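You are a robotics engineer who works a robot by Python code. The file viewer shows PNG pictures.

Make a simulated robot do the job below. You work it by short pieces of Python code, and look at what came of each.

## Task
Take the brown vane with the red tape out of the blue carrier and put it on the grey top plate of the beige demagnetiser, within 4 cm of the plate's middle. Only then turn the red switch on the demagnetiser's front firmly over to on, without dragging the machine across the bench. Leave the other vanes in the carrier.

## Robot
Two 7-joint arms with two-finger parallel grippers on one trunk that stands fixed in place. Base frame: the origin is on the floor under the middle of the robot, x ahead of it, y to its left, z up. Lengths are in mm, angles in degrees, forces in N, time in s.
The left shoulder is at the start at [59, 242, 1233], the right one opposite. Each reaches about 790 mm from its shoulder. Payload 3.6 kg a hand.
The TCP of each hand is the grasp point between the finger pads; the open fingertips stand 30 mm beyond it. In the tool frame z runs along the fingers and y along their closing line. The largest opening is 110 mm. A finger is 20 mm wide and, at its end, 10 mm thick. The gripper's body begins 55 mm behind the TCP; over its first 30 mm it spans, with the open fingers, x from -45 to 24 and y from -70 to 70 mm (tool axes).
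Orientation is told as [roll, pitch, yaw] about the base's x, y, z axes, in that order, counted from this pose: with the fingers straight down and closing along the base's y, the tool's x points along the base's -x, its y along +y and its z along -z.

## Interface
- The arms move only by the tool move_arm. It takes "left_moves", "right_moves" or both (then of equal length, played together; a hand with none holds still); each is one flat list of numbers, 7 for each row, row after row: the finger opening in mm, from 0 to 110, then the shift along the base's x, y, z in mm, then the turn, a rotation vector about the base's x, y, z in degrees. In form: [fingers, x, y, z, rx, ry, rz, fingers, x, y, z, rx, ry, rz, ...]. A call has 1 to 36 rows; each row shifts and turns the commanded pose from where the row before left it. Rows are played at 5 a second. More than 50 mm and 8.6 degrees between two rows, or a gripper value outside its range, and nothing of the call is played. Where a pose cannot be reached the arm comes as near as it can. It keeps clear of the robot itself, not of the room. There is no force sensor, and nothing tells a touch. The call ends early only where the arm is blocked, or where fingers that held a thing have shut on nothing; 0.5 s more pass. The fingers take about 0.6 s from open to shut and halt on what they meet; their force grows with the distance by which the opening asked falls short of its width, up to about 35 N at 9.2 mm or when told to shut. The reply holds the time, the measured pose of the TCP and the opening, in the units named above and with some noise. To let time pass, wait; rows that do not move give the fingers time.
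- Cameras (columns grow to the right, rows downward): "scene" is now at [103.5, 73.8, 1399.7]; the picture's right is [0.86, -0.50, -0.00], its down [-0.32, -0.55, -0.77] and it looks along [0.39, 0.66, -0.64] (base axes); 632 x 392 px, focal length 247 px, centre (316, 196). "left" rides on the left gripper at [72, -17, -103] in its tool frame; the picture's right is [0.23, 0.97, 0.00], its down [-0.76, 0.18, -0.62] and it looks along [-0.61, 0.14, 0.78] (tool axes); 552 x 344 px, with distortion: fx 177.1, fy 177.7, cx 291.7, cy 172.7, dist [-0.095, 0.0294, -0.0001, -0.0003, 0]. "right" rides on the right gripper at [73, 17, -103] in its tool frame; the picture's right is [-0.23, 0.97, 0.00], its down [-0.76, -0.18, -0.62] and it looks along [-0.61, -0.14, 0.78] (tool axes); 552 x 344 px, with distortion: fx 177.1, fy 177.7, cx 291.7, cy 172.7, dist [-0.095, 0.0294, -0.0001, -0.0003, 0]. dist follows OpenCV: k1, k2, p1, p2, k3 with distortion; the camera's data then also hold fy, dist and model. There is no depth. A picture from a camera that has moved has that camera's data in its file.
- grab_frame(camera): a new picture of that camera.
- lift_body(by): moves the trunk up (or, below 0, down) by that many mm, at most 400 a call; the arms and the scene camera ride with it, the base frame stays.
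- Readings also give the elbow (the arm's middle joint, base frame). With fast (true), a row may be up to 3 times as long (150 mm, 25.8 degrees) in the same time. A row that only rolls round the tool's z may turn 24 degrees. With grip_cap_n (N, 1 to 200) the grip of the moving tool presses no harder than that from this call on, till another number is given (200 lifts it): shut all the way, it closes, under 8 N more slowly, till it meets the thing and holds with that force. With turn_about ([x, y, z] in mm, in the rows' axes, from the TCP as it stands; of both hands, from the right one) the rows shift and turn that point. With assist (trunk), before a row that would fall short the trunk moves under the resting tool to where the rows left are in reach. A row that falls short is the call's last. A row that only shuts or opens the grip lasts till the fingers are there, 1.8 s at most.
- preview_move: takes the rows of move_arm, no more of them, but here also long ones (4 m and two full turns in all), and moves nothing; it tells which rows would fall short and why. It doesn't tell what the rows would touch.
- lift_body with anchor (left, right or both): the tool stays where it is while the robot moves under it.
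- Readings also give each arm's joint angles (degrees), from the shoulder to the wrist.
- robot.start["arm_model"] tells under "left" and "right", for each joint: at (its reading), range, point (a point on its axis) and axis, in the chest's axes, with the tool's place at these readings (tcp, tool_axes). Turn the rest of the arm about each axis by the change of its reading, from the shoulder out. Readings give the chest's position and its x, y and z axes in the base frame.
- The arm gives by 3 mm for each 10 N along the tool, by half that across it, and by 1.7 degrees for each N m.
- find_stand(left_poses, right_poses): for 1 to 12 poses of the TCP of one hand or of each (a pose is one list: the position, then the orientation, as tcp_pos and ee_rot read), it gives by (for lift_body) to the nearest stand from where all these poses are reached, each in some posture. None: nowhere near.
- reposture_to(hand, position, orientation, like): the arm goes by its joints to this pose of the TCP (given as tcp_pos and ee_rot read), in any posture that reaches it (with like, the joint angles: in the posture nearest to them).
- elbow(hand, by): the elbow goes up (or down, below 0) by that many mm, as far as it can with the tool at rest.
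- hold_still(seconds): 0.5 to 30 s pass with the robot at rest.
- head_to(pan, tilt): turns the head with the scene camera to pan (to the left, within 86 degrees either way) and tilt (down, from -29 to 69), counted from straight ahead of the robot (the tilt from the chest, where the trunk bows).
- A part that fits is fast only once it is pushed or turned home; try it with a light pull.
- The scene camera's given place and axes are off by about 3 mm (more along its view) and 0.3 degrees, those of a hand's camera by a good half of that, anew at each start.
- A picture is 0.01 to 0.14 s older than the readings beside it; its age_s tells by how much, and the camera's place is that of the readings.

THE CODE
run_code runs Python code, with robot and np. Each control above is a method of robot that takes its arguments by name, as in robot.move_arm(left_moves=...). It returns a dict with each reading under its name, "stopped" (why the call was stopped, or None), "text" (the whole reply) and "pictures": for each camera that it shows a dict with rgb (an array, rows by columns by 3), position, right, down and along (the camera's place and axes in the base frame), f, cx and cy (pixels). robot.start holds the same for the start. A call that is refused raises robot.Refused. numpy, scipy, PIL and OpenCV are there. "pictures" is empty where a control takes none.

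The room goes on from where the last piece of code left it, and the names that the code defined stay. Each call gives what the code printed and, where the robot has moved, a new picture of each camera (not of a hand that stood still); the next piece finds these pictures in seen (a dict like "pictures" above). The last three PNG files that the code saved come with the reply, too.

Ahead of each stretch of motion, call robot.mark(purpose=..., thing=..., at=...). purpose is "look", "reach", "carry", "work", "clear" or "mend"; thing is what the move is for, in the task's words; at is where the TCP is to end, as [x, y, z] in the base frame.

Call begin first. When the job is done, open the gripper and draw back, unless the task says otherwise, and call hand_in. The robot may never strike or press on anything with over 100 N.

Request:
begin()

```text
The code runs in /workdir/runs/start0.
clock: 0.0
left_tcp_pos: [282.5, 411.6, 1225.8]
left_ee_rot: [0.1, 0.0, 0.0]
left_opening: 109.8
left_joint angles: [28.7, 138.3, -14.2, 123.8, 163.3, -93.7, 40.9]
left_elbow: [-4.0, 453.2, 1454.9]
right_tcp_pos: [410.9, 26.4, 1212.3]
right_ee_rot: [0.0, 0.0, 0.0]
right_opening: 110.0
right_joint angles: [123.9, 7.4, -92.4, 87.7, -99.6, 112.8, -136.7]
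right_elbow: [336.7, -253.6, 1376.2]
trunk travel left (down, up): [-348.0, 415.0]
chest position: [40.3, -0.3, 1234.3]
chest axes: [[0.9941, 0.0, -0.1081], [0.0, 1.0, -0.0002], [0.1081, 0.0002, 0.9941]]
head pan, tilt: [59.7, 39.8]
at 0 s; pictures: scene, right, left
```

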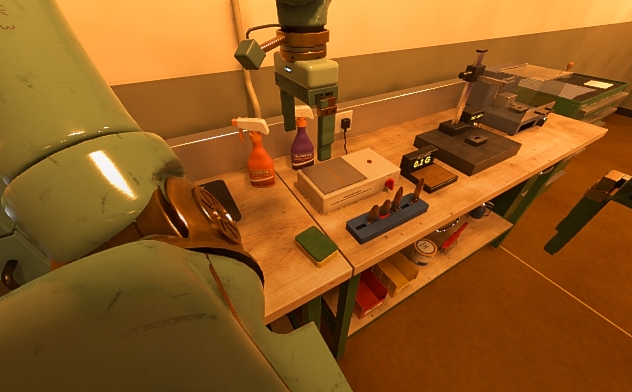

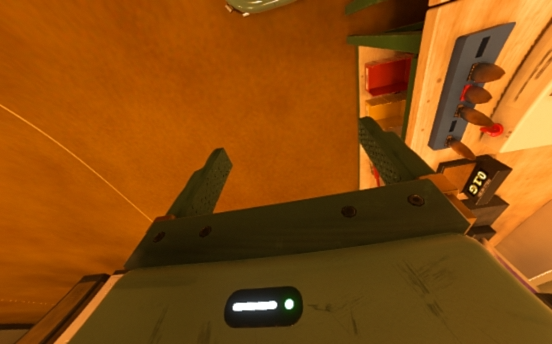

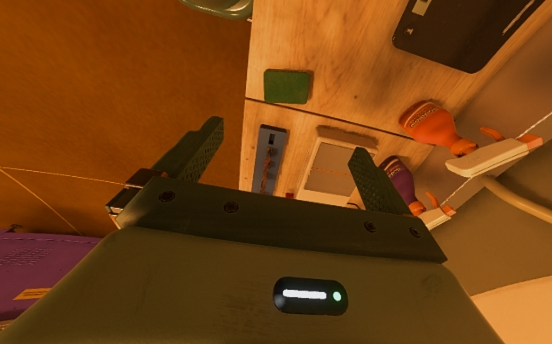

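```python
from PIL import Image
import cv2, json
S=robot.start
print(S.keys())
for k,p in S['pictures'].items():
    print(k,{a:(b if a!='rgb' else b.shape) for a,b in p.items()})
print(S['arm_model'])
def crop(p,x0,y0,x1,y1,s,name):
    im=Image.fromarray(p['rgb'] if isinstance(p,dict) else p).crop((x0,y0,x1,y1)).resize(((x1-x0)*s,(y1-y0)*s),Image.BICUBIC); im.save(name)
P0=S['pictures']
crop(P0['scene'],280,130,470,270,6,'a.png')
crop(P0['right'],400,0,552,220,5,'b.png')
crop(P0['left'],230,90,400,220,6,'c.png')
```

```text
dict_keys(['stopped', 'text', 'clock', 'left_tcp_pos', 'left_ee_rot', 'left_opening', 'left_joint angles', 'left_elbow', 'right_tcp_pos', 'right_ee_rot', 'right_opening', 'right_joint angles', 'right_elbow', 'trunk travel left (down, up)', 'chest position', 'chest axes', 'head pan, tilt', 'pictures', 'arm_model'])
scene {'position': array([ 103.5,   73.8, 1399.7]), 'right': array([ 8.634e-01, -5.046e-01, -2.000e-04]), 'down': array([-0.3233, -0.5529, -0.768 ]), 'along': array([ 0.3874,  0.6631, -0.6405]), 'f': 246.9, 'cx': 316.0, 'cy': 196.0, 'age_s': 0.018, 'rgb': (392, 632, 3)}
right {'position': array([ 337.5,   44. , 1316.7]), 'right': array([ 0.2282,  0.9736, -0.001 ]), 'down': array([ 0.7626, -0.1782,  0.6218]), 'along': array([ 0.6053, -0.1426, -0.7832]), 'f': 177.1, 'cx': 291.7, 'cy': 172.7, 'fy': 177.7, 'dist': array([-0.095 ,  0.0294, -0.0001, -0.0003,  0.    ]), 'model': 'radial', 'age_s': 0.043, 'rgb': (344, 552, 3)}
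left {'position': array([ 208.5,  393.4, 1329.9]), 'right': array([-0.2264,  0.974 ,  0.0013]), 'down': array([0.7621, 0.1763, 0.6229]), 'along': array([ 0.6066,  0.142 , -0.7822]), 'f': 177.1, 'cx': 291.7, 'cy': 172.7, 'fy': 177.7, 'dist': array([-0.095 ,  0.0294, -0.0001, -0.0003,  0.    ]), 'model': 'radial', 'age_s': 0.023, 'rgb': (344, 552, 3)}
{'left': {'at': [28.65, 138.3, -14.21, 123.84, 163.3, -93.68, 40.93], 'range': [[-66.0, 170.0], [-23.0, 147.0], [-147.0, 147.0], [2.0, 144.0], [-164.0, 164.0], [-164.0, 164.0], [-172.0, 172.0]], 'point': [[19.5, 173.4, 0.3], [19.5, 241.5, 0.3], [-14.0, 303.7, 61.6], [-65.2, 454.3, 214.1], [30.7, 453.3, 226.2], [220.9, 410.6, 207.1], [226.8, 410.6, 152.4]], 'axis': [[0.0, -1.0, -0.0002], [0.8774, -0.0001, 0.4798], [0.3583, -0.6651, -0.6552], [0.094, 0.7239, -0.6834], [-0.971, 0.2182, 0.0975], [-0.6183, -0.6542, 0.4356], [-0.1082, -0.0003, 0.9941]], 'slides': [False, False, False, False, False, False, False], 'tcp': [241.4, 410.6, 18.2], 'tool_axes': [[-0.9941, 0.0003, -0.1082], [0.0002, 1.0, 0.0003], [0.1082, 0.0003, -0.9941]]}, 'right': {'at': [123.89, 7.35, -92.39, 87.69, -99.55, 112.85, -136.7], 'range': [[-66.0, 170.0], [-23.0, 147.0], [-147.0, 147.0], [2.0, 144.0], [-164.0, 164.0], [-164.0, 164.0], [-172.0, 172.0]], 'point': [[19.5, -173.9, 0.2], [19.5, -241.9, 0.2], [96.5, -253.9, 52.0], [280.1, -253.0, 173.9], [318.9, -167.1, 195.4], [350.7, 25.8, 207.0], [356.6, 25.8, 152.3]], 'axis': [[0.0, -1.0, -0.0002], [0.558, 0.0002, -0.8299], [0.823, -0.1281, 0.5533], [-0.553, 0.0412, 0.8321], [0.1625, 0.9849, 0.0592], [-0.537, 0.6302, -0.5608], [0.1074, 0.0004, -0.9942]], 'slides': [False, False, False, False, False, False, False], 'tcp': [371.1, 25.8, 18.1], 'tool_axes': [[-0.9942, -0.0004, -0.1074], [-0.0004, 1.0, 0.0004], [0.1074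, 0.0004, -0.9942]]}}
at 0 s; pictures: a.png, b.png, c.png
```

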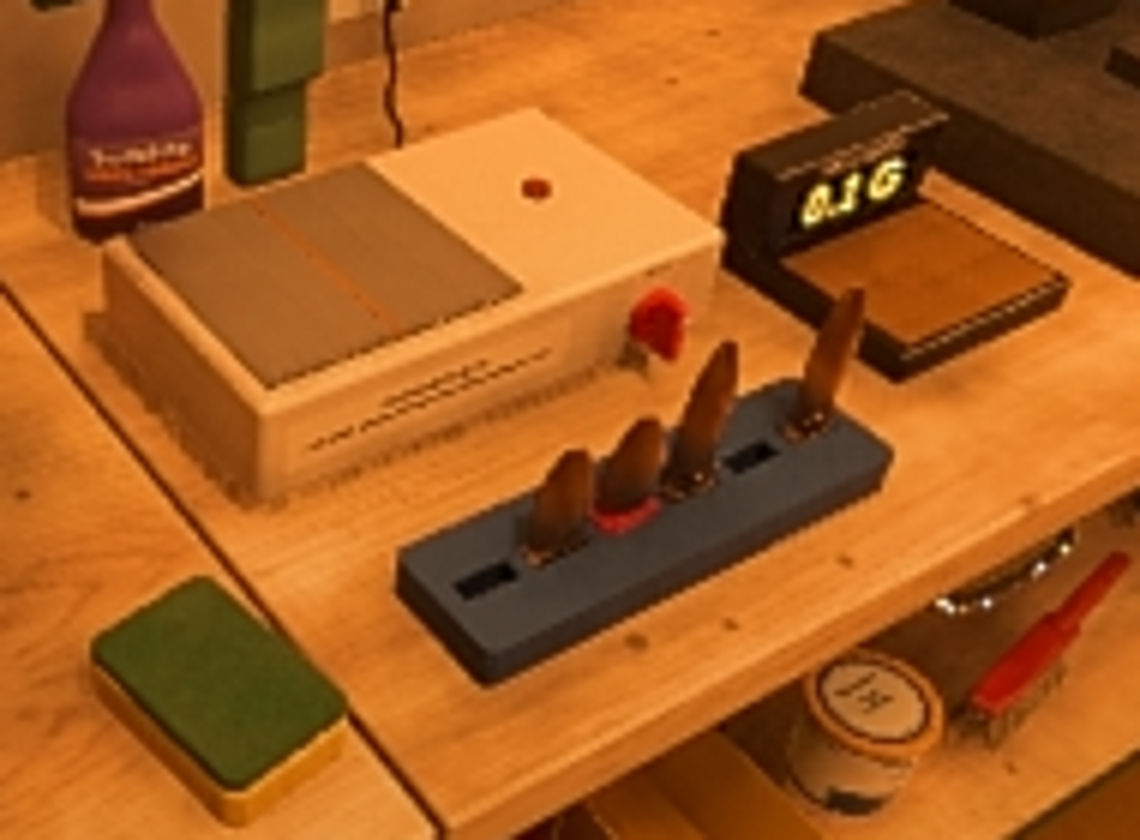

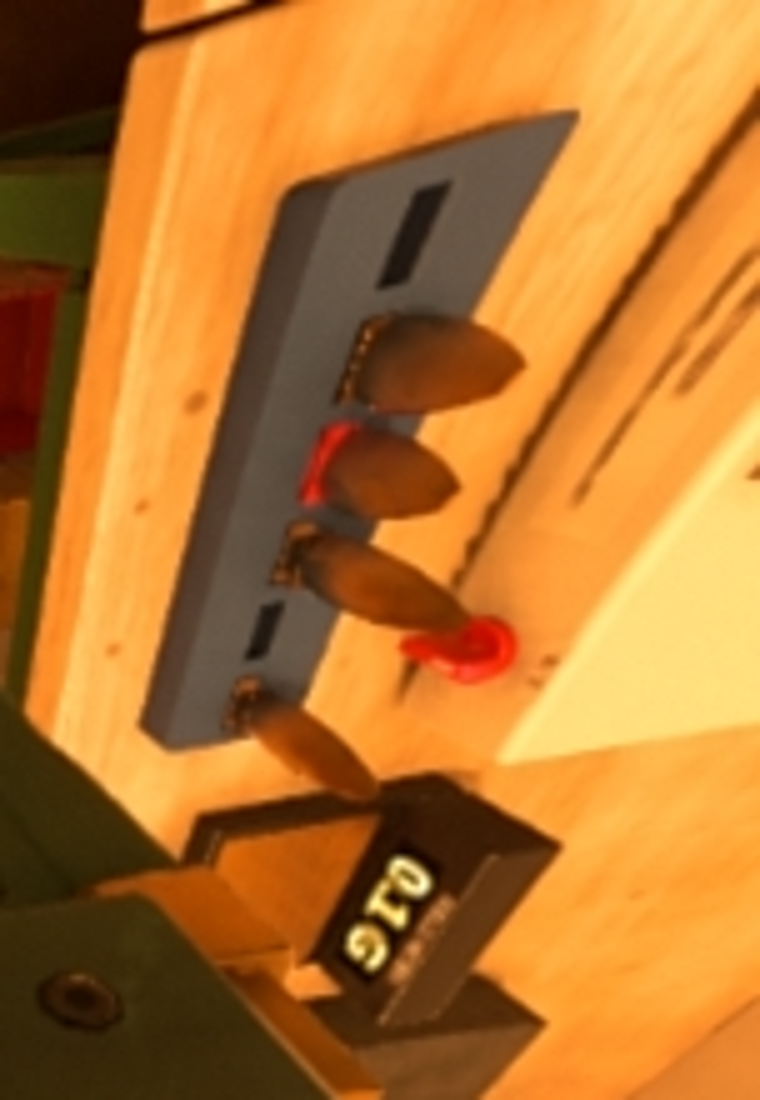

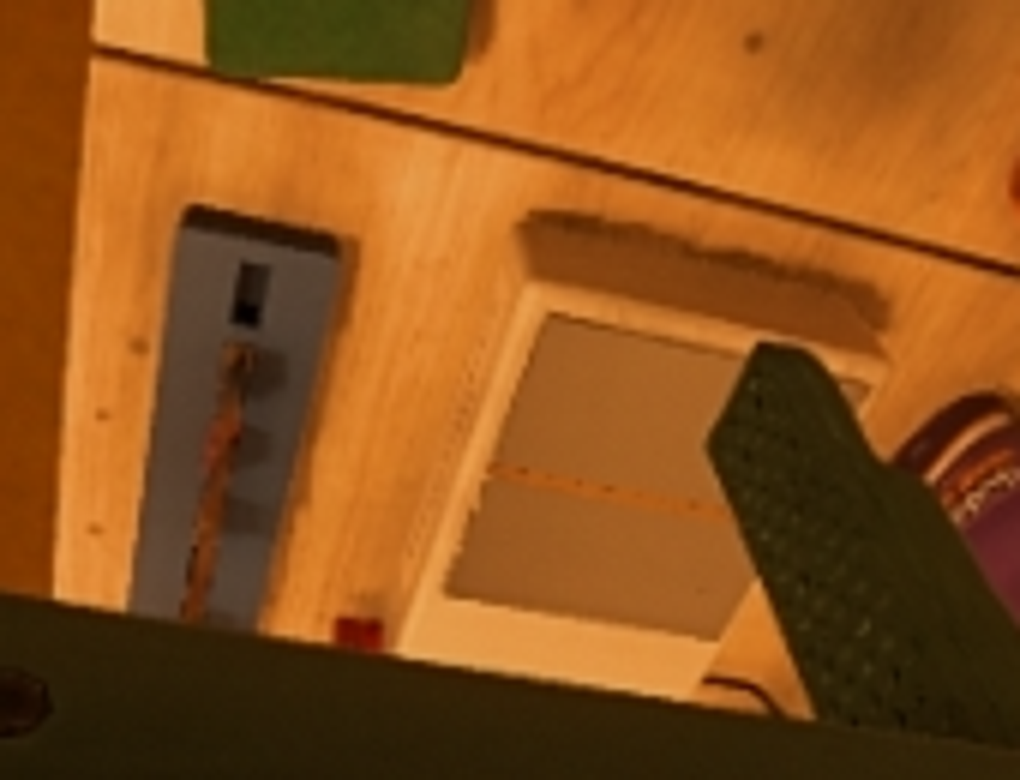

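```python
np.set_printoptions(precision=1,suppress=True)
def ray(p,u,v):
    if 'dist' in p:
        K=np.array([[p['f'],0,p['cx']],[0,p['fy'],p['cy']],[0,0,1]])
        x,y=cv2.undistortPointsIter(np.array([[[u,v]]],float),K,np.array(p['dist']),None,None,(3,100,1e-9))[0,0]
    else:
        x,y=(u-p['cx'])/p['f'],(v-p['cy'])/p['f']
    d=p['along']+x*p['right']+y*p['down']
    return np.array(p['position'],float),d/np.linalg.norm(d)
def proj(p,X):
    X=np.atleast_2d(np.array(X,float))-p['position']
    c=np.stack([X@p['right'],X@p['down'],X@p['along']],1)
    K=np.array([[p['f'],0,p['cx']],[0,p.get('fy',p['f']),p['cy']],[0,0,1]])
    return cv2.projectPoints(c,np.zeros(3),np.zeros(3),K,np.array(p.get('dist',np.zeros(5))))[0][:,0]
def tri(*obs):
    A=np.zeros((3,3));b=np.zeros(3)
    for p,u,v in obs:
        o,d=ray(p,u,v);M=np.eye(3)-np.outer(d,d);A+=M;b+=M@o
    X=np.linalg.solve(A,b)
    return X,[np.round(proj(p,X)[0]-[u,v],1) for p,u,v in obs]
def onz(p,u,v,z):
    o,d=ray(p,u,v);return o+d*(z-o[2])/d[2]
s=lambda x,y:(P0['scene'],280+x/6-.5,130+y/6-.5)
r=lambda x,y:(P0['right'],400+x/5-.5,y/5-.5)
l=lambda x,y:(P0['left'],230+x/6-.5,90+y/6-.5)
for n,o in dict(slot0=[s(487,581),r(415,233),l(251,294)],slot4=[s(751,458),r(265,630)],
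 tip1=[s(580,450),r(526,365)],tipR=[s(652,418),r(459,485)],tip3=[s(731,341),r(474,620)],tip4=[s(857,287),r(378,795)],
 tape=[s(625,520),r(322,463)],
 plFL=[s(270,388),l(549,313)],plFR=[s(523,290),l(444,596)],plBL=[s(125,238),l(870,382)],
 boxFL=[s(260,413),l(530,283)],boxFR=[s(724,236),r(498,765)],
 knob=[s(660,320),r(475,650),l(360,636)],
 carFL=[s(490,660),r(335,182),l(180,225)],carBL=[s(396,550),r(578,112),l(340,252)],carFR=[s(893,452),r(170,750)],
 knot=[s(637,641),r(195,402),l(138,346)],knot2=[s(730,625),r(141,506),l(102,414)],knot3=[s(845,560),r(112,650),l(95,529)],
 ).items(): print(n,*tri(*o))
```

```text
slot0 [424.2 392.1 930.2] [array([0.5, 1.1]), array([ 1.9, -0.7]), array([0.2, 0.4])]
slot4 [591.9 401.1 918.7] [array([0. , 0.7]), array([0.8, 0.4])]
tip1 [461.6 391.3 990.5] [array([0. , 0.8]), array([1.5, 0.3])]
tipR [500.  390.2 991.1] [array([0., 1.]), array([1.7, 0.5])]
tip3 [ 545.3  396.4 1012.3] [array([-0. ,  0.5]), array([0.7, 0.3])]
tip4 [ 635.7  404.7 1003.3] [array([-0. ,  0.3]), array([0.3, 0.2])]
tape [510.8 400.1 918.7] [array([0. , 0.6]), array([0.8, 0.3])]
plFL [377.8 499.4 983.9] [array([-0.1,  0.1]), array([-0.1,  0.2])]
plFR [520.7 499.  986.3] [array([ 0.1, -0.1]), array([ 0. , -0.2])]
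plBL [372.5 626.6 991.9] [array([-0.1,  0. ]), array([-0. ,  0.1])]
boxFL [367.8 489.5 981.6] [array([ 0.2, -0.1]), array([ 0.1, -0.3])]
boxFR [674.2 512.8 956.2] [array([-0. ,  0.3]), array([0.4, 0.2])]
knob [602.5 479.6 945.4] [array([0.6, 1.1]), array([ 0.8, -1.7]), array([0.4, 1.6])]
carFL [400.9 359.1 927.2] [array([0.7, 0.8]), array([ 1.6, -0.9]), array([0.3, 0.2])]
carBL [400.6 425.5 929.7] [array([0.6, 1.6]), array([ 3.8, -3.1]), array([0.4, 1.6])]
carFR [659.  372.1 915.2] [array([0. , 0.6]), array([0.6, 0.3])]
knot [474.5 345.9 907.1] [array([1. , 1.3]), array([ 1.8, -0.7]), array([0.4, 0.4])]
knot2 [517.1 332.5 906. ] [array([1.2, 1.4]), array([ 1.6, -0.8]), array([0.4, 0.5])]
knot3 [591.8 334.1 905.7] [array([1.4, 1.4]), array([ 1.5, -0.8]), array([0.4, 0.6])]
at 0 s; pictures: none, as the robot has not moved
```

```python
def avg(cam,n=12):
    fs=[robot.grab_frame(camera=cam)['pictures'][cam] for i in range(n)]
    p=dict(fs[-1]); p['rgb']=np.mean([f['rgb'].astype(float) for f in fs],0).round().astype(np.uint8)
    for k in ['position','right','down','along']: p[k]=np.mean([f[k] for f in fs],0)
    return p
A0={c:avg(c) for c in ['scene','right','left']}
crop(A0['scene'],360,165,430,230,14,'a.png')
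crop(A0['right'],450,55,530,165,10,'b.png')
crop(A0['scene'],0,0,632,392,2,'c.png')
print(robot.grab_frame(camera='scene')['text'])
```

```text
taken
at 0 s; pictures: a.png, b.png, c.png
```

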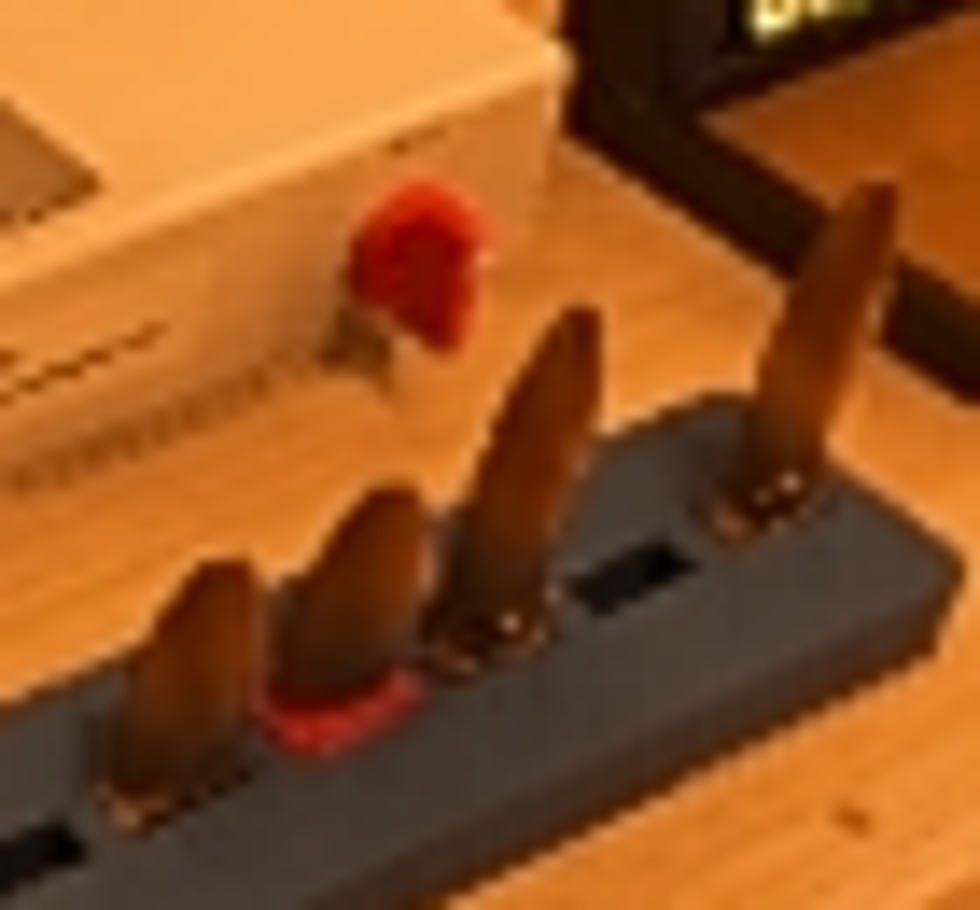

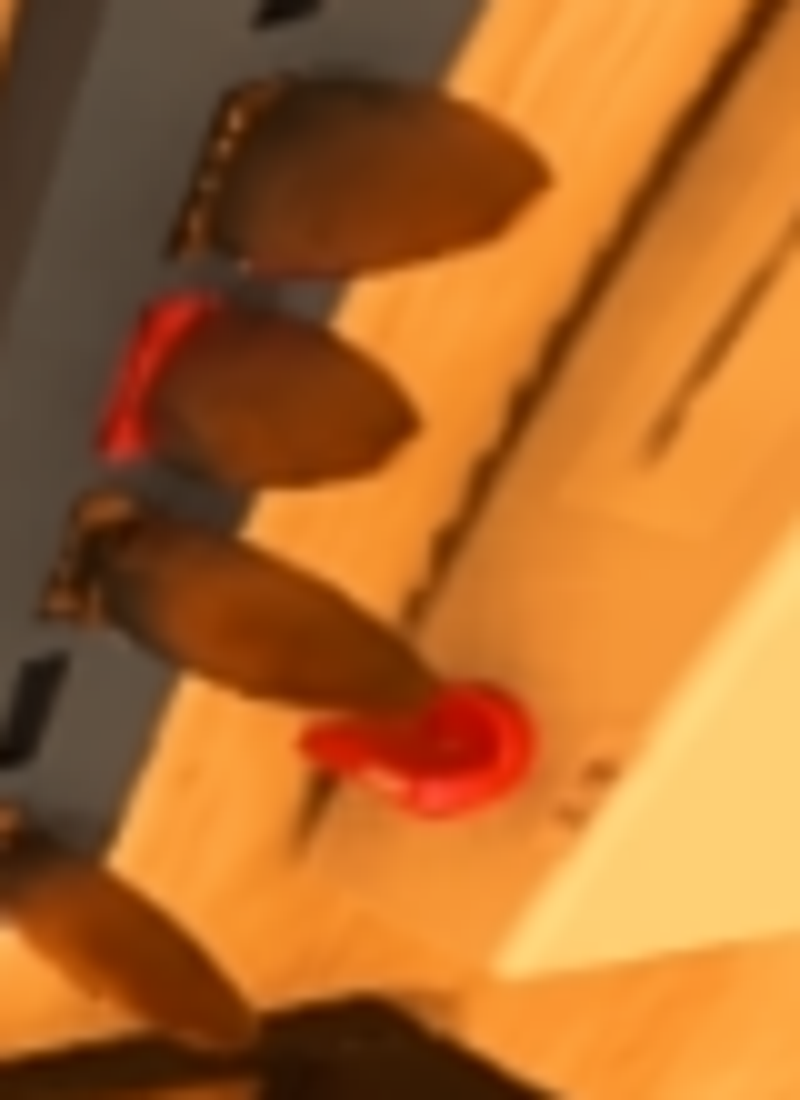

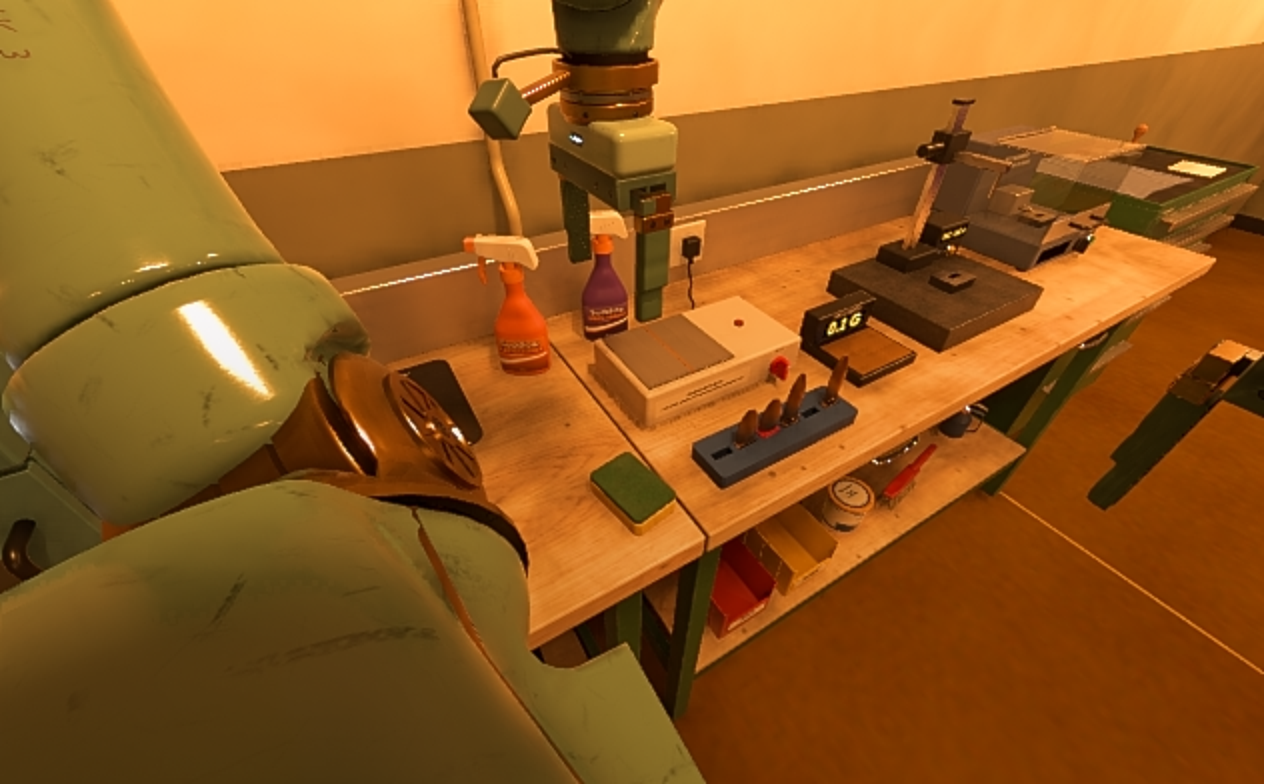

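```python
from scipy.spatial.transform import Rotation as Rot, Slerp
cur={'p':np.array(S['left_tcp_pos'],float),'R':Rot.from_euler('xyz',S['left_ee_rot'],degrees=True),'g':110.}
def show(res):
    print({k:res[k] for k in res if k.startswith('left') or k in('stopped','clock','chest position')})
def rows_from(ps,Rs,gs):
    rows=[];p=cur['p'];R=cur['R']
    for q,Q,g in zip(ps,Rs,gs):
        rows+= [float(g)]+[float(x) for x in (np.array(q)-p)]+[float(x) for x in (Q*R.inv()).as_rotvec(degrees=True)]
        p=np.array(q,float);R=Q
    return rows
def line(p,R=None,g=None,n=8,ease=True):
    R=cur['R'] if R is None else R; g=cur['g'] if g is None else g
    t=np.arange(1,n+1)/n
    e=0.5*t+0.5*(1-np.cos(np.pi*t))/2 if ease else t
    sl=Slerp([0,1],Rot.concatenate([cur['R'],R]))
    return [cur['p']+(np.array(p)-cur['p'])*a for a in e],[sl(min(a,1)) for a in e],[cur['g']+(g-cur['g'])*a for a in t]
def play(path,**kw):
    ps,Rs,gs=path
    res=robot.move_arm(left_moves=rows_from(ps,Rs,gs),**kw)
    cur.update(p=np.array(ps[-1],float),R=Rs[-1],g=gs[-1]); show(res)
    if res['stopped']: print(res['text'])
    return res
def prev(path):
    print(robot.preview_move(left_moves=rows_from(*path))['text'])
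I=Rot.identity()
prev(line([503,393,972],I,50,8))
pa=line([500,393,1060],I,50,8)
prev(pa)
robot.mark(purpose='reach',thing='brown vane with the red tape',at=[503,393,972])
res=play(pa)
A1={c:avg(c) for c in ['scene','left','right']}
crop(A1['left'],0,0,552,344,2,'a.png')
crop(A1['left'],220,60,420,220,6,'b.png')
crop(A1['scene'],280,90,470,270,5,'c.png')
```

```text
every row is in reach
every row is in reach
{'stopped': None, 'clock': 2.7, 'left_tcp_pos': [499.7, 392.6, 1062.0], 'left_ee_rot': [0.0, 0.1, -0.1], 'left_opening': 50.2, 'left_joint angles': [-42.0, 132.8, 27.8, 89.6, 142.0, -76.4, 41.4], 'left_elbow': [239.3, 462.0, 1363.0], "left joints allow a turn about the tool's z of": [230.0, -140.0], 'chest position': [40.3, -0.3, 1234.6]}
at 3 s; pictures: scene, left, a.png, b.png, c.png
```

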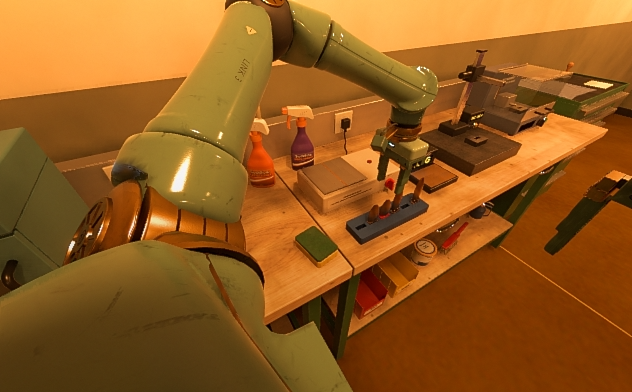

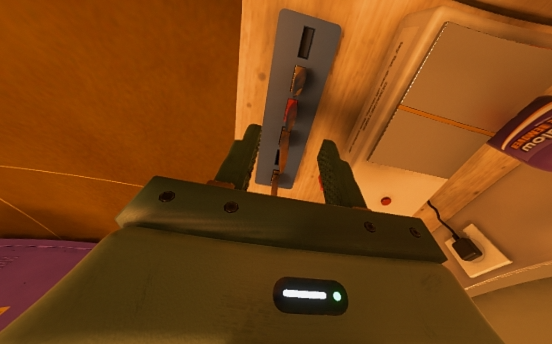

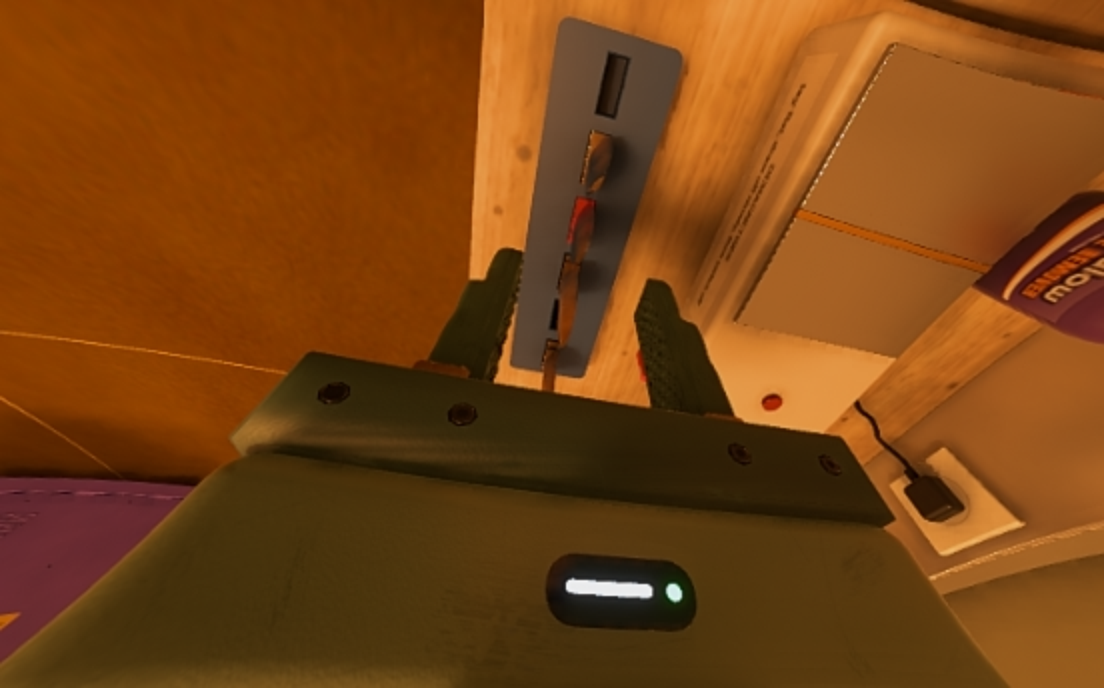

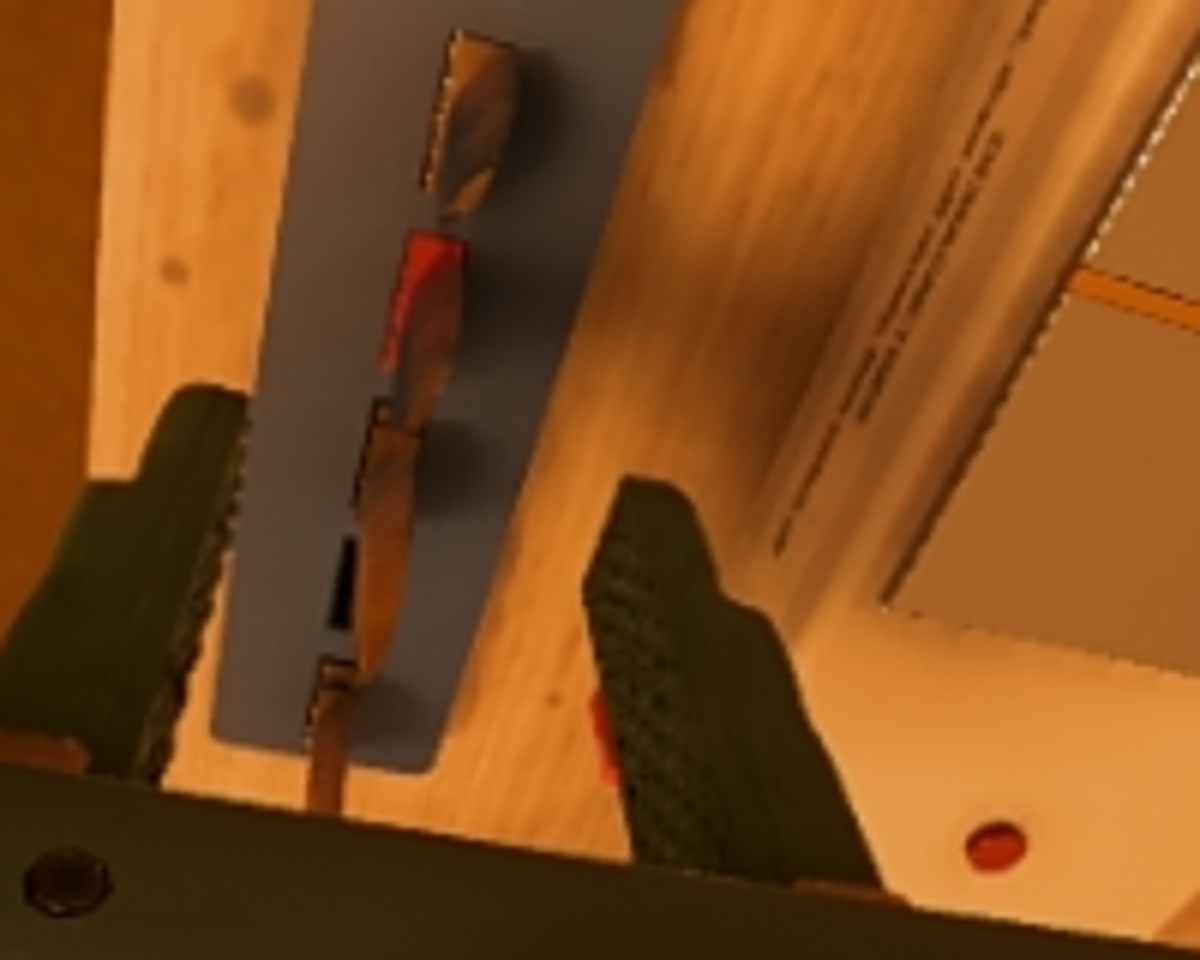

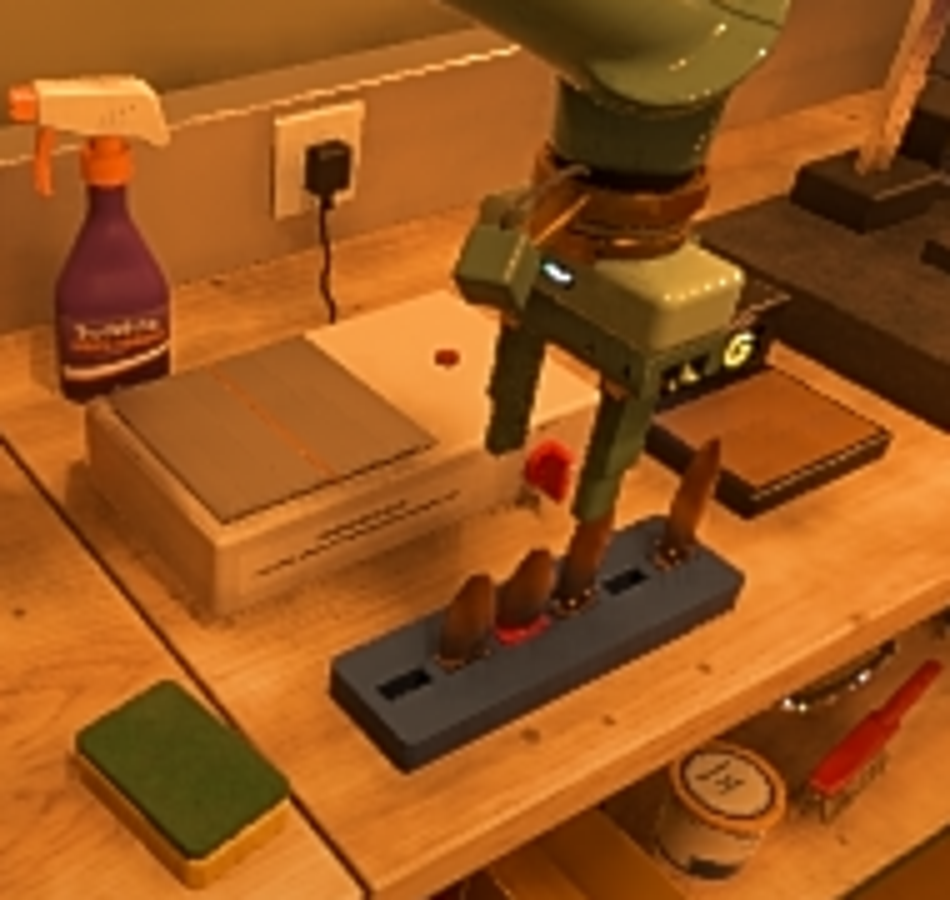

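```python
L1=A1['left']
l1=lambda x,y:(L1,x/2-.5,y/2-.5)
l1b=lambda x,y:(L1,220+x/6-.5,60+y/6-.5)
for n,o in dict(slot0=[s(487,581),r(415,233),l(251,294),l1(612,86)],slot0b=[s(487,581),l(251,294),l1(612,86)],
 tip1=[s(580,450),r(526,365),l1b(470,170)],tipR=[s(652,418),r(459,485),l1b(415,425)],tip3=[s(731,341),r(474,620),l1b(367,682)],
 plFL=[s(270,388),l(549,313),l1(893,43)],plFR=[s(523,290),l(444,596),l1b(882,603)],plBR=[s(362,160),l1(897,358)],
 lamp=[s(537,188),l1b(996,845)],
 knot=[s(637,641),r(195,402),l(138,346),l1b(252,100)],knot2=[s(730,625),r(141,506),l(102,414),l1b(174,271)],
 knotb=[s(637,641),l(138,346),l1b(252,100)],knot2b=[l(102,414),l1b(174,271)],
 ).items(): print(n,*tri(*o))
for z in (928,932,936):
    print(z,[onz(*l1b(*q),z) for q in [(410,230),(466,240),(383,367),(452,30),(515,45),(422,190)]])
print([onz(*l1(*q),930) for q in [(607,52),(630,57),(596,114),(617,119),(562,17),(684,50),(511,366),(584,377)]])
crop(L1,270,55,325,180,9,'a.png')
crop(A1['right'],420,0,552,200,5,'b.png')
```

```text
slot0 [425.4 392.  929.3] [array([0.9, 1.2]), array([1. , 0.1]), array([0.1, 0.6]), array([ 1.9, -2. ])]
slot0b [425.1 392.1 931. ] [array([0.8, 0.7]), array([0.1, 0.8]), array([ 2.1, -2.3])]
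tip1 [461.9 389.9 991.6] [array([0.6, 0.7]), array([1. , 0.8]), array([ 1.5, -1.6])]
tipR [502.9 390.8 990.8] [array([0.7, 0.6]), array([1., 2.]), array([ 1.8, -3.8])]
tip3 [ 541.8  390.7 1018.1] [array([1.1, 0.2]), array([1.2, 0.4]), array([ 1.5, -2.2])]
plFL [382.3 502.5 976.4] [array([0.6, 1.1]), array([0.2, 0.6]), array([ 4.6, -1.9])]
plFR [527.2 500.7 980.4] [array([1.2, 0.6]), array([-0.1,  0.1]), array([ 3.4, -0.6])]
plBR [539.7 659.1 965.9] [array([0.2, 1. ]), array([2. , 1.4])]
lamp [587.7 564.6 984.3] [array([1. , 0.7]), array([2.7, 0.1])]
knot [475.5 345.8 906.6] [array([1.3, 1.3]), array([ 1.4, -0.2]), array([0.3, 0.6]), array([ 0.9, -1.5])]
knot2 [517.8 332.2 906.1] [array([1.5, 1.3]), array([ 1.5, -0.5]), array([0.3, 0.7]), array([ 0.8, -1.1])]
knotb [473.6 346.3 910.7] [array([0.9, 0.4]), array([0.3, 0.8]), array([ 1. , -2.4])]
knot2b [523.5 329.4 895.2] [array([-0.,  0.]), array([0., 0.])]
928 [array([491.8, 384.3, 928. ]), array([491.2, 396.7, 928. ]), array([523.8, 384.8, 928. ]), array([452. , 384.1, 928. ]), array([451.8, 396.9, 928. ]), array([483.1, 385. , 928. ])]
932 [array([490.8, 384.2, 932. ]), array([490.1, 396.3, 932. ]), array([522.1, 384.6, 932. ]), array([451.6, 384. , 932. ]), array([451.4, 396.6, 932. ]), array([482.2, 384.9, 932. ])]
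936 [array([489.7, 384. , 936. ]), array([489. , 395.9, 936. ]), array([520.5, 384.4, 936. ]), array([451.2, 383.8, 936. ]), array([450.9, 396.2, 936. ]), array([481.2, 384.7, 936. ])]
[array([413.5, 383.8, 930. ]), array([412.7, 396.3, 930. ]), array([443.1, 385.1, 930. ]), array([442.8, 397.6, 930. ]), array([404.6, 357.8, 930. ]), array([403. , 423.3, 930. ]), array([646.6, 357.7, 930. ]), array([644.9, 424.2, 930. ])]
at 3 s; pictures: a.png, b.png
```

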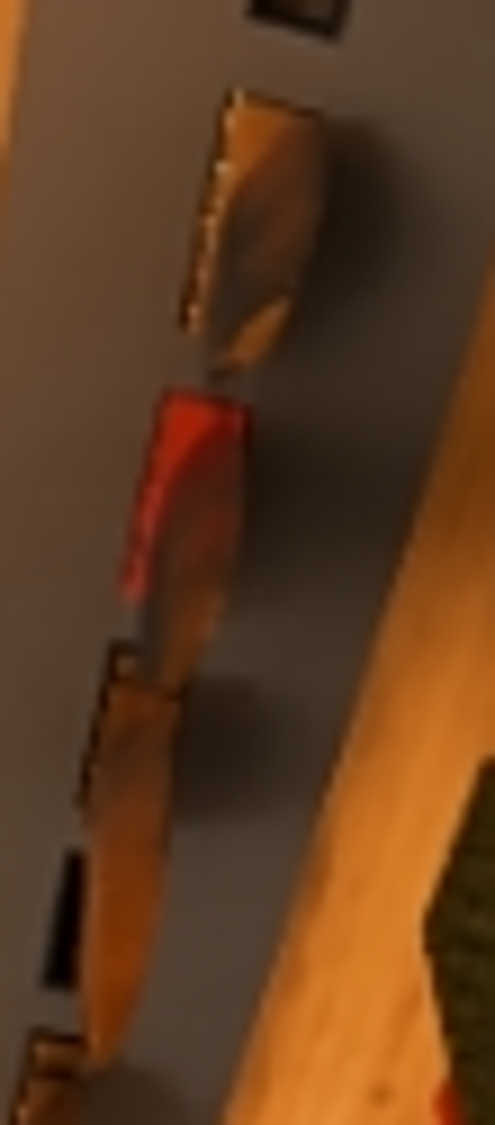

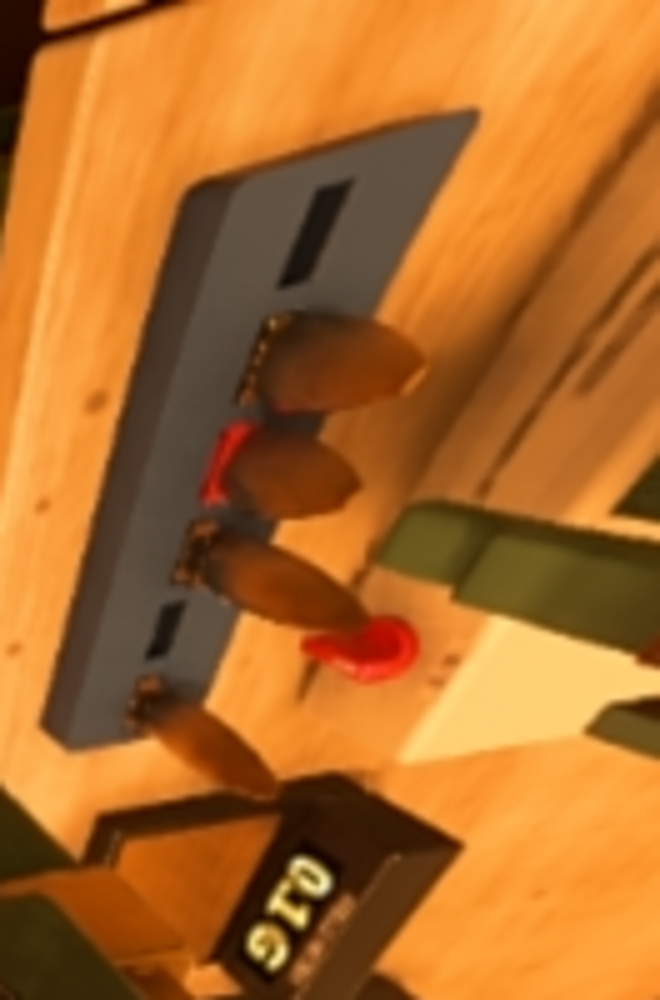

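```python
from scipy.optimize import least_squares
for D in (P0,A0,A1):
    for k in D: D[k]['name']=k
def corr(p,c):
    q=dict(p);M=np.stack([p['right'],p['down'],p['along']],1)
    q['position']=p['position']+M@c[:3]
    M2=M@Rot.from_rotvec(c[3:6],degrees=True).as_matrix()
    q['right'],q['down'],q['along']=M2.T
    if p['name']=='scene': q['cx']=p['cx']-.5;q['cy']=p['cy']-.5
    return q
OBS=dict(slot0=[s(487,581),r(415,233),l(251,294),l1(612,86)],
 tip1=[s(580,450),r(526,365)],tipR=[s(652,418),r(459,485)],tip3=[s(731,341),r(474,620),l1b(367,682)],
 plFL=[s(270,388),l(549,313),l1(893,43)],plFR=[s(523,290),l(444,596),l1b(882,603)],
 lamp=[s(537,188),l1b(996,845)],stripe=[s(400,335),l(492,470),l1b(1070,278)],
 knot=[s(637,641),r(195,402),l(138,346),l1b(252,100)],knot2=[s(730,625),r(141,506),l(102,414),l1b(174,271)],knot3=[s(845,560),r(112,650),l(95,529)])
names=['scene','left','right']
def BA(OBS):
    ks=list(OBS);X0=np.concatenate([np.zeros(18)]+[tri(*OBS[k])[0] for k in ks])
    sig=np.array([3,3,4,.3,.3,.3]+[1.8,1.8,2.5,.25,.25,.2]*2)
    def f(x):
        out=[x[:18]/sig]
        for i,k in enumerate(ks):
            for p,u,v in OBS[k]:
                j=names.index(p['name']);out.append((proj(corr(p,x[6*j:6*j+6]),x[18+3*i:21+3*i])[0]-[u,v])/.5)
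        return np.concatenate(out)
    so=least_squares(f,X0,loss='soft_l1');x=so.x
    C={n:x[6*j:6*j+6] for j,n in enumerate(names)}
    for k in ks: print(k,*tri(*[(corr(p,C[p['name']]),u,v) for p,u,v in OBS[k]]))
    print({k:np.round(v,2).tolist() for k,v in C.items()});return C
C=BA(OBS)
cc=lambda p:corr(p,C[p['name']])
def overlay(p,box,sc,sets,name=None,hull=True):
    x0,y0,x1,y1=box
    im=np.array(Image.fromarray(p['rgb']).crop(box).resize(((x1-x0)*sc,(y1-y0)*sc),Image.BICUBIC))
    im=(255*(im/255.)**.75).astype(np.uint8)
    for X,col in sets:
        uv=((proj(cc(p),X)+.5-[x0,y0])*sc).astype(np.int32)
        if hull and len(uv)>2: cv2.polylines(im,[cv2.convexHull(uv)],True,col,1)
        else:
            for q in uv: cv2.circle(im,tuple(int(a) for a in q),3,col,-1)
    if name: Image.fromarray(im).save(name)
    return im
def ell(c,ax,yaw):
    u,v=np.meshgrid(np.linspace(0,2*np.pi,60),np.linspace(0,np.pi,40))
    X=np.stack([np.cos(u)*np.sin(v),np.sin(u)*np.sin(v),np.cos(v)],-1).reshape(-1,3)*ax
    return Rot.from_euler('z',yaw,degrees=True).apply(X)+c
def box(c,h,R=I):
    return R.apply(np.array([[a,b,d] for a in(-1,1) for b in(-1,1) for d in(-1,1)])*h)+c
for z in (930,934):
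    print(z,[onz(cc(L1),*l1b(*q)[1:],z) for q in [(410,230),(466,240),(383,367),(452,30),(515,45),(422,190)]])
sets=[(ell([503,390,958],[18,4,32],-18),(0,255,0)),(box([503,390,932],[15,5.5,0.1]),(0,255,255))]
overlay(L1,(270,55,325,145),12,sets,'a.png');overlay(A0['right'],(450,55,520,135),12,sets,'b.png');overlay(A0['scene'],(360,180,420,230),16,sets,'c.png');
```

```text
slot0 [428.  392.2 923.9] [array([-0.3, -0.1]), array([-0.4,  0.1]), array([-0.1,  0.2]), array([-0. ,  0.1])]
tip1 [461.6 384.8 991.8] [array([ 0. , -0.1]), array([-0.2, -0. ])]
tipR [499.1 382.6 993.5] [array([0. , 0.2]), array([0.3, 0.1])]
tip3 [ 546.8  391.  1012.9] [array([-0.2, -0.6]), array([-0.8,  0.7]), array([-0.2, -1.7])]
plFL [383.8 503.5 972.6] [array([-0.3, -0. ]), array([-0.3,  0.1]), array([-0.2,  0.6])]
plFR [533.9 504.2 972.4] [array([ 0.2, -0.1]), array([-0. , -0.3]), array([0.4, 0.3])]
lamp [595.3 569.1 976.7] [array([-0., -0.]), array([-0.1, -0. ])]
stripe [458.6 504.2 973.3] [array([0.1, 0. ]), array([-0.1, -0.2]), array([0.5, 0.3])]
knot [479.  345.3 900.3] [array([-0. ,  0.1]), array([ 0. , -0.1]), array([0.1, 0.2]), array([-0.1,  0. ])]
knot2 [522.2 331.4 899.5] [array([0.1, 0.1]), array([ 0. , -0.3]), array([0.1, 0.3]), array([ 0., -0.])]
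knot3 [598.  333.  899.2] [array([0.2, 0.2]), array([ 0.1, -0.3]), array([0.1, 0.3])]
{'scene': [-0.24, 0.9, -7.85, -0.22, 0.15, 0.06], 'left': [1.57, -0.22, 0.12, -0.13, -0.07, -0.0], 'right': [-0.32, 0.78, 1.32, -0.03, -0.12, 0.06]}
930 [array([491.4, 385.6, 930. ]), array([490.8, 397.9, 930. ]), array([523.1, 386. , 930. ]), array([451.9, 385.5, 930. ]), array([451.7, 398.1, 930. ]), array([482.8, 386.3, 930. ])]
934 [array([490.3, 385.5, 934. ]), array([489.7, 397.5, 934. ]), array([521.5, 385.9, 934. ]), array([451.5, 385.3, 934. ]), array([451.3, 397.8, 934. ]), array([481.8, 386.2, 934. ])]
at 3 s; pictures: a.png, b.png, c.png
```

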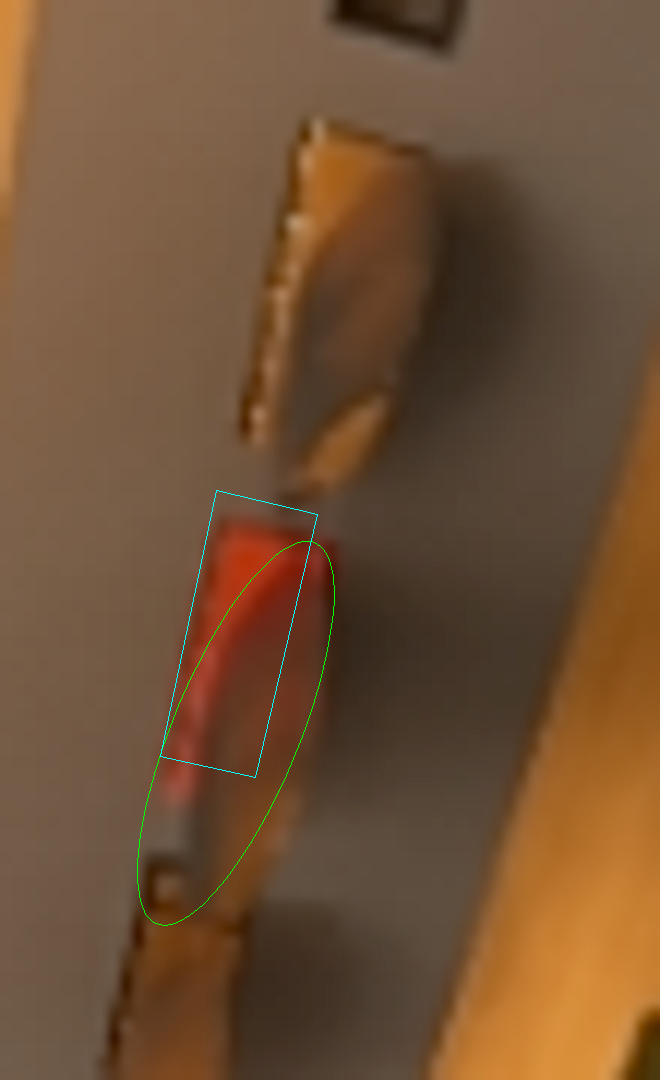

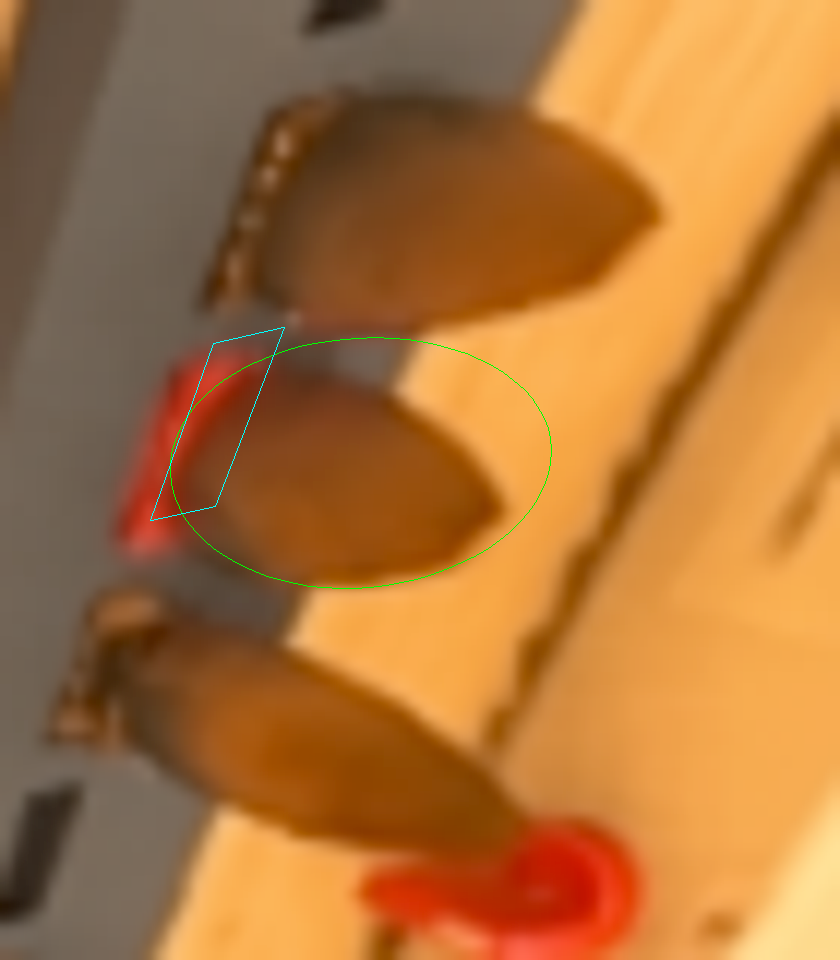

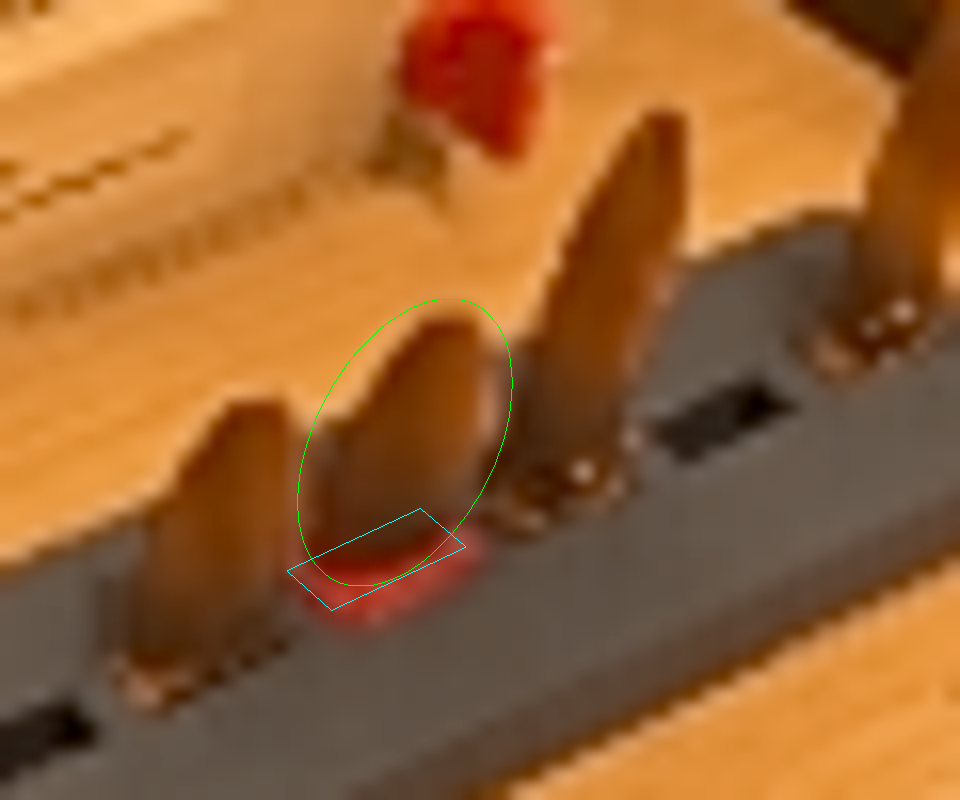

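```python
pts={'L':(L1,(270,55),12,[(310,570),(255,610),(215,680),(195,780),(190,860),(240,915),(290,840),(325,700),(332,600)]),
'R':(A0['right'],(450,55),12,[(260,368),(330,372),(400,390),(460,440),(503,510),(440,565),(360,587),(280,582),(200,530),(185,480),(210,410)]),
'S':(A0['scene'],(360,180),16,[(310,540),(315,470),(350,415),(390,355),(440,317),(475,325),(492,400),(480,470),(450,530),(360,570)])}
def f(x):
    out=[]
    for p,o,sc,q in pts.values():
        h=cv2.convexHull(proj(cc(p),ell(x[:3],x[3:6],x[6])).astype(np.float32))
        out+=[cv2.pointPolygonTest(h,(o[0]+a/sc-.5,o[1]+b/sc-.5),True) for a,b in q]
    return out
so=least_squares(f,[508,392,952,17,4,30,-15],diff_step=1e-3);x=so.x;print(x,so.fun)
print([onz(cc(L1),270+a/12-.5,55+b/12-.5,985) for a,b in [(385,400),(305,490)]])
sets=[(ell(x[:3],x[3:6],x[6]),(0,255,0)),(box([508,392,926],[16,6,0.1]),(0,255,255))]
overlay(L1,(270,55,325,145),10,sets,'a.png');overlay(A0['right'],(450,55,520,135),10,sets,'b.png');overlay(A0['scene'],(360,180,420,230),12,sets,'c.png');
```

```text
[507.4 393.2 952.1  16.3   5.1  28.8  -6.7] [-1.  -0.  -0.4  0.1  0.3  0.6  0.  -0.  -1.  -0.7  0.4  0.9  1.7 -1.1
 -0.2 -0.  -0.2  0.1  0.8  0.4 -0.6 -0.4  0.4  0.3 -0.2 -0.2 -0.  -0.4
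 -0.6  0.6]
[array([464.1, 394.3, 985. ]), array([472.4, 389.8, 985. ])]
at 3 s; pictures: a.png, b.png, c.png
```

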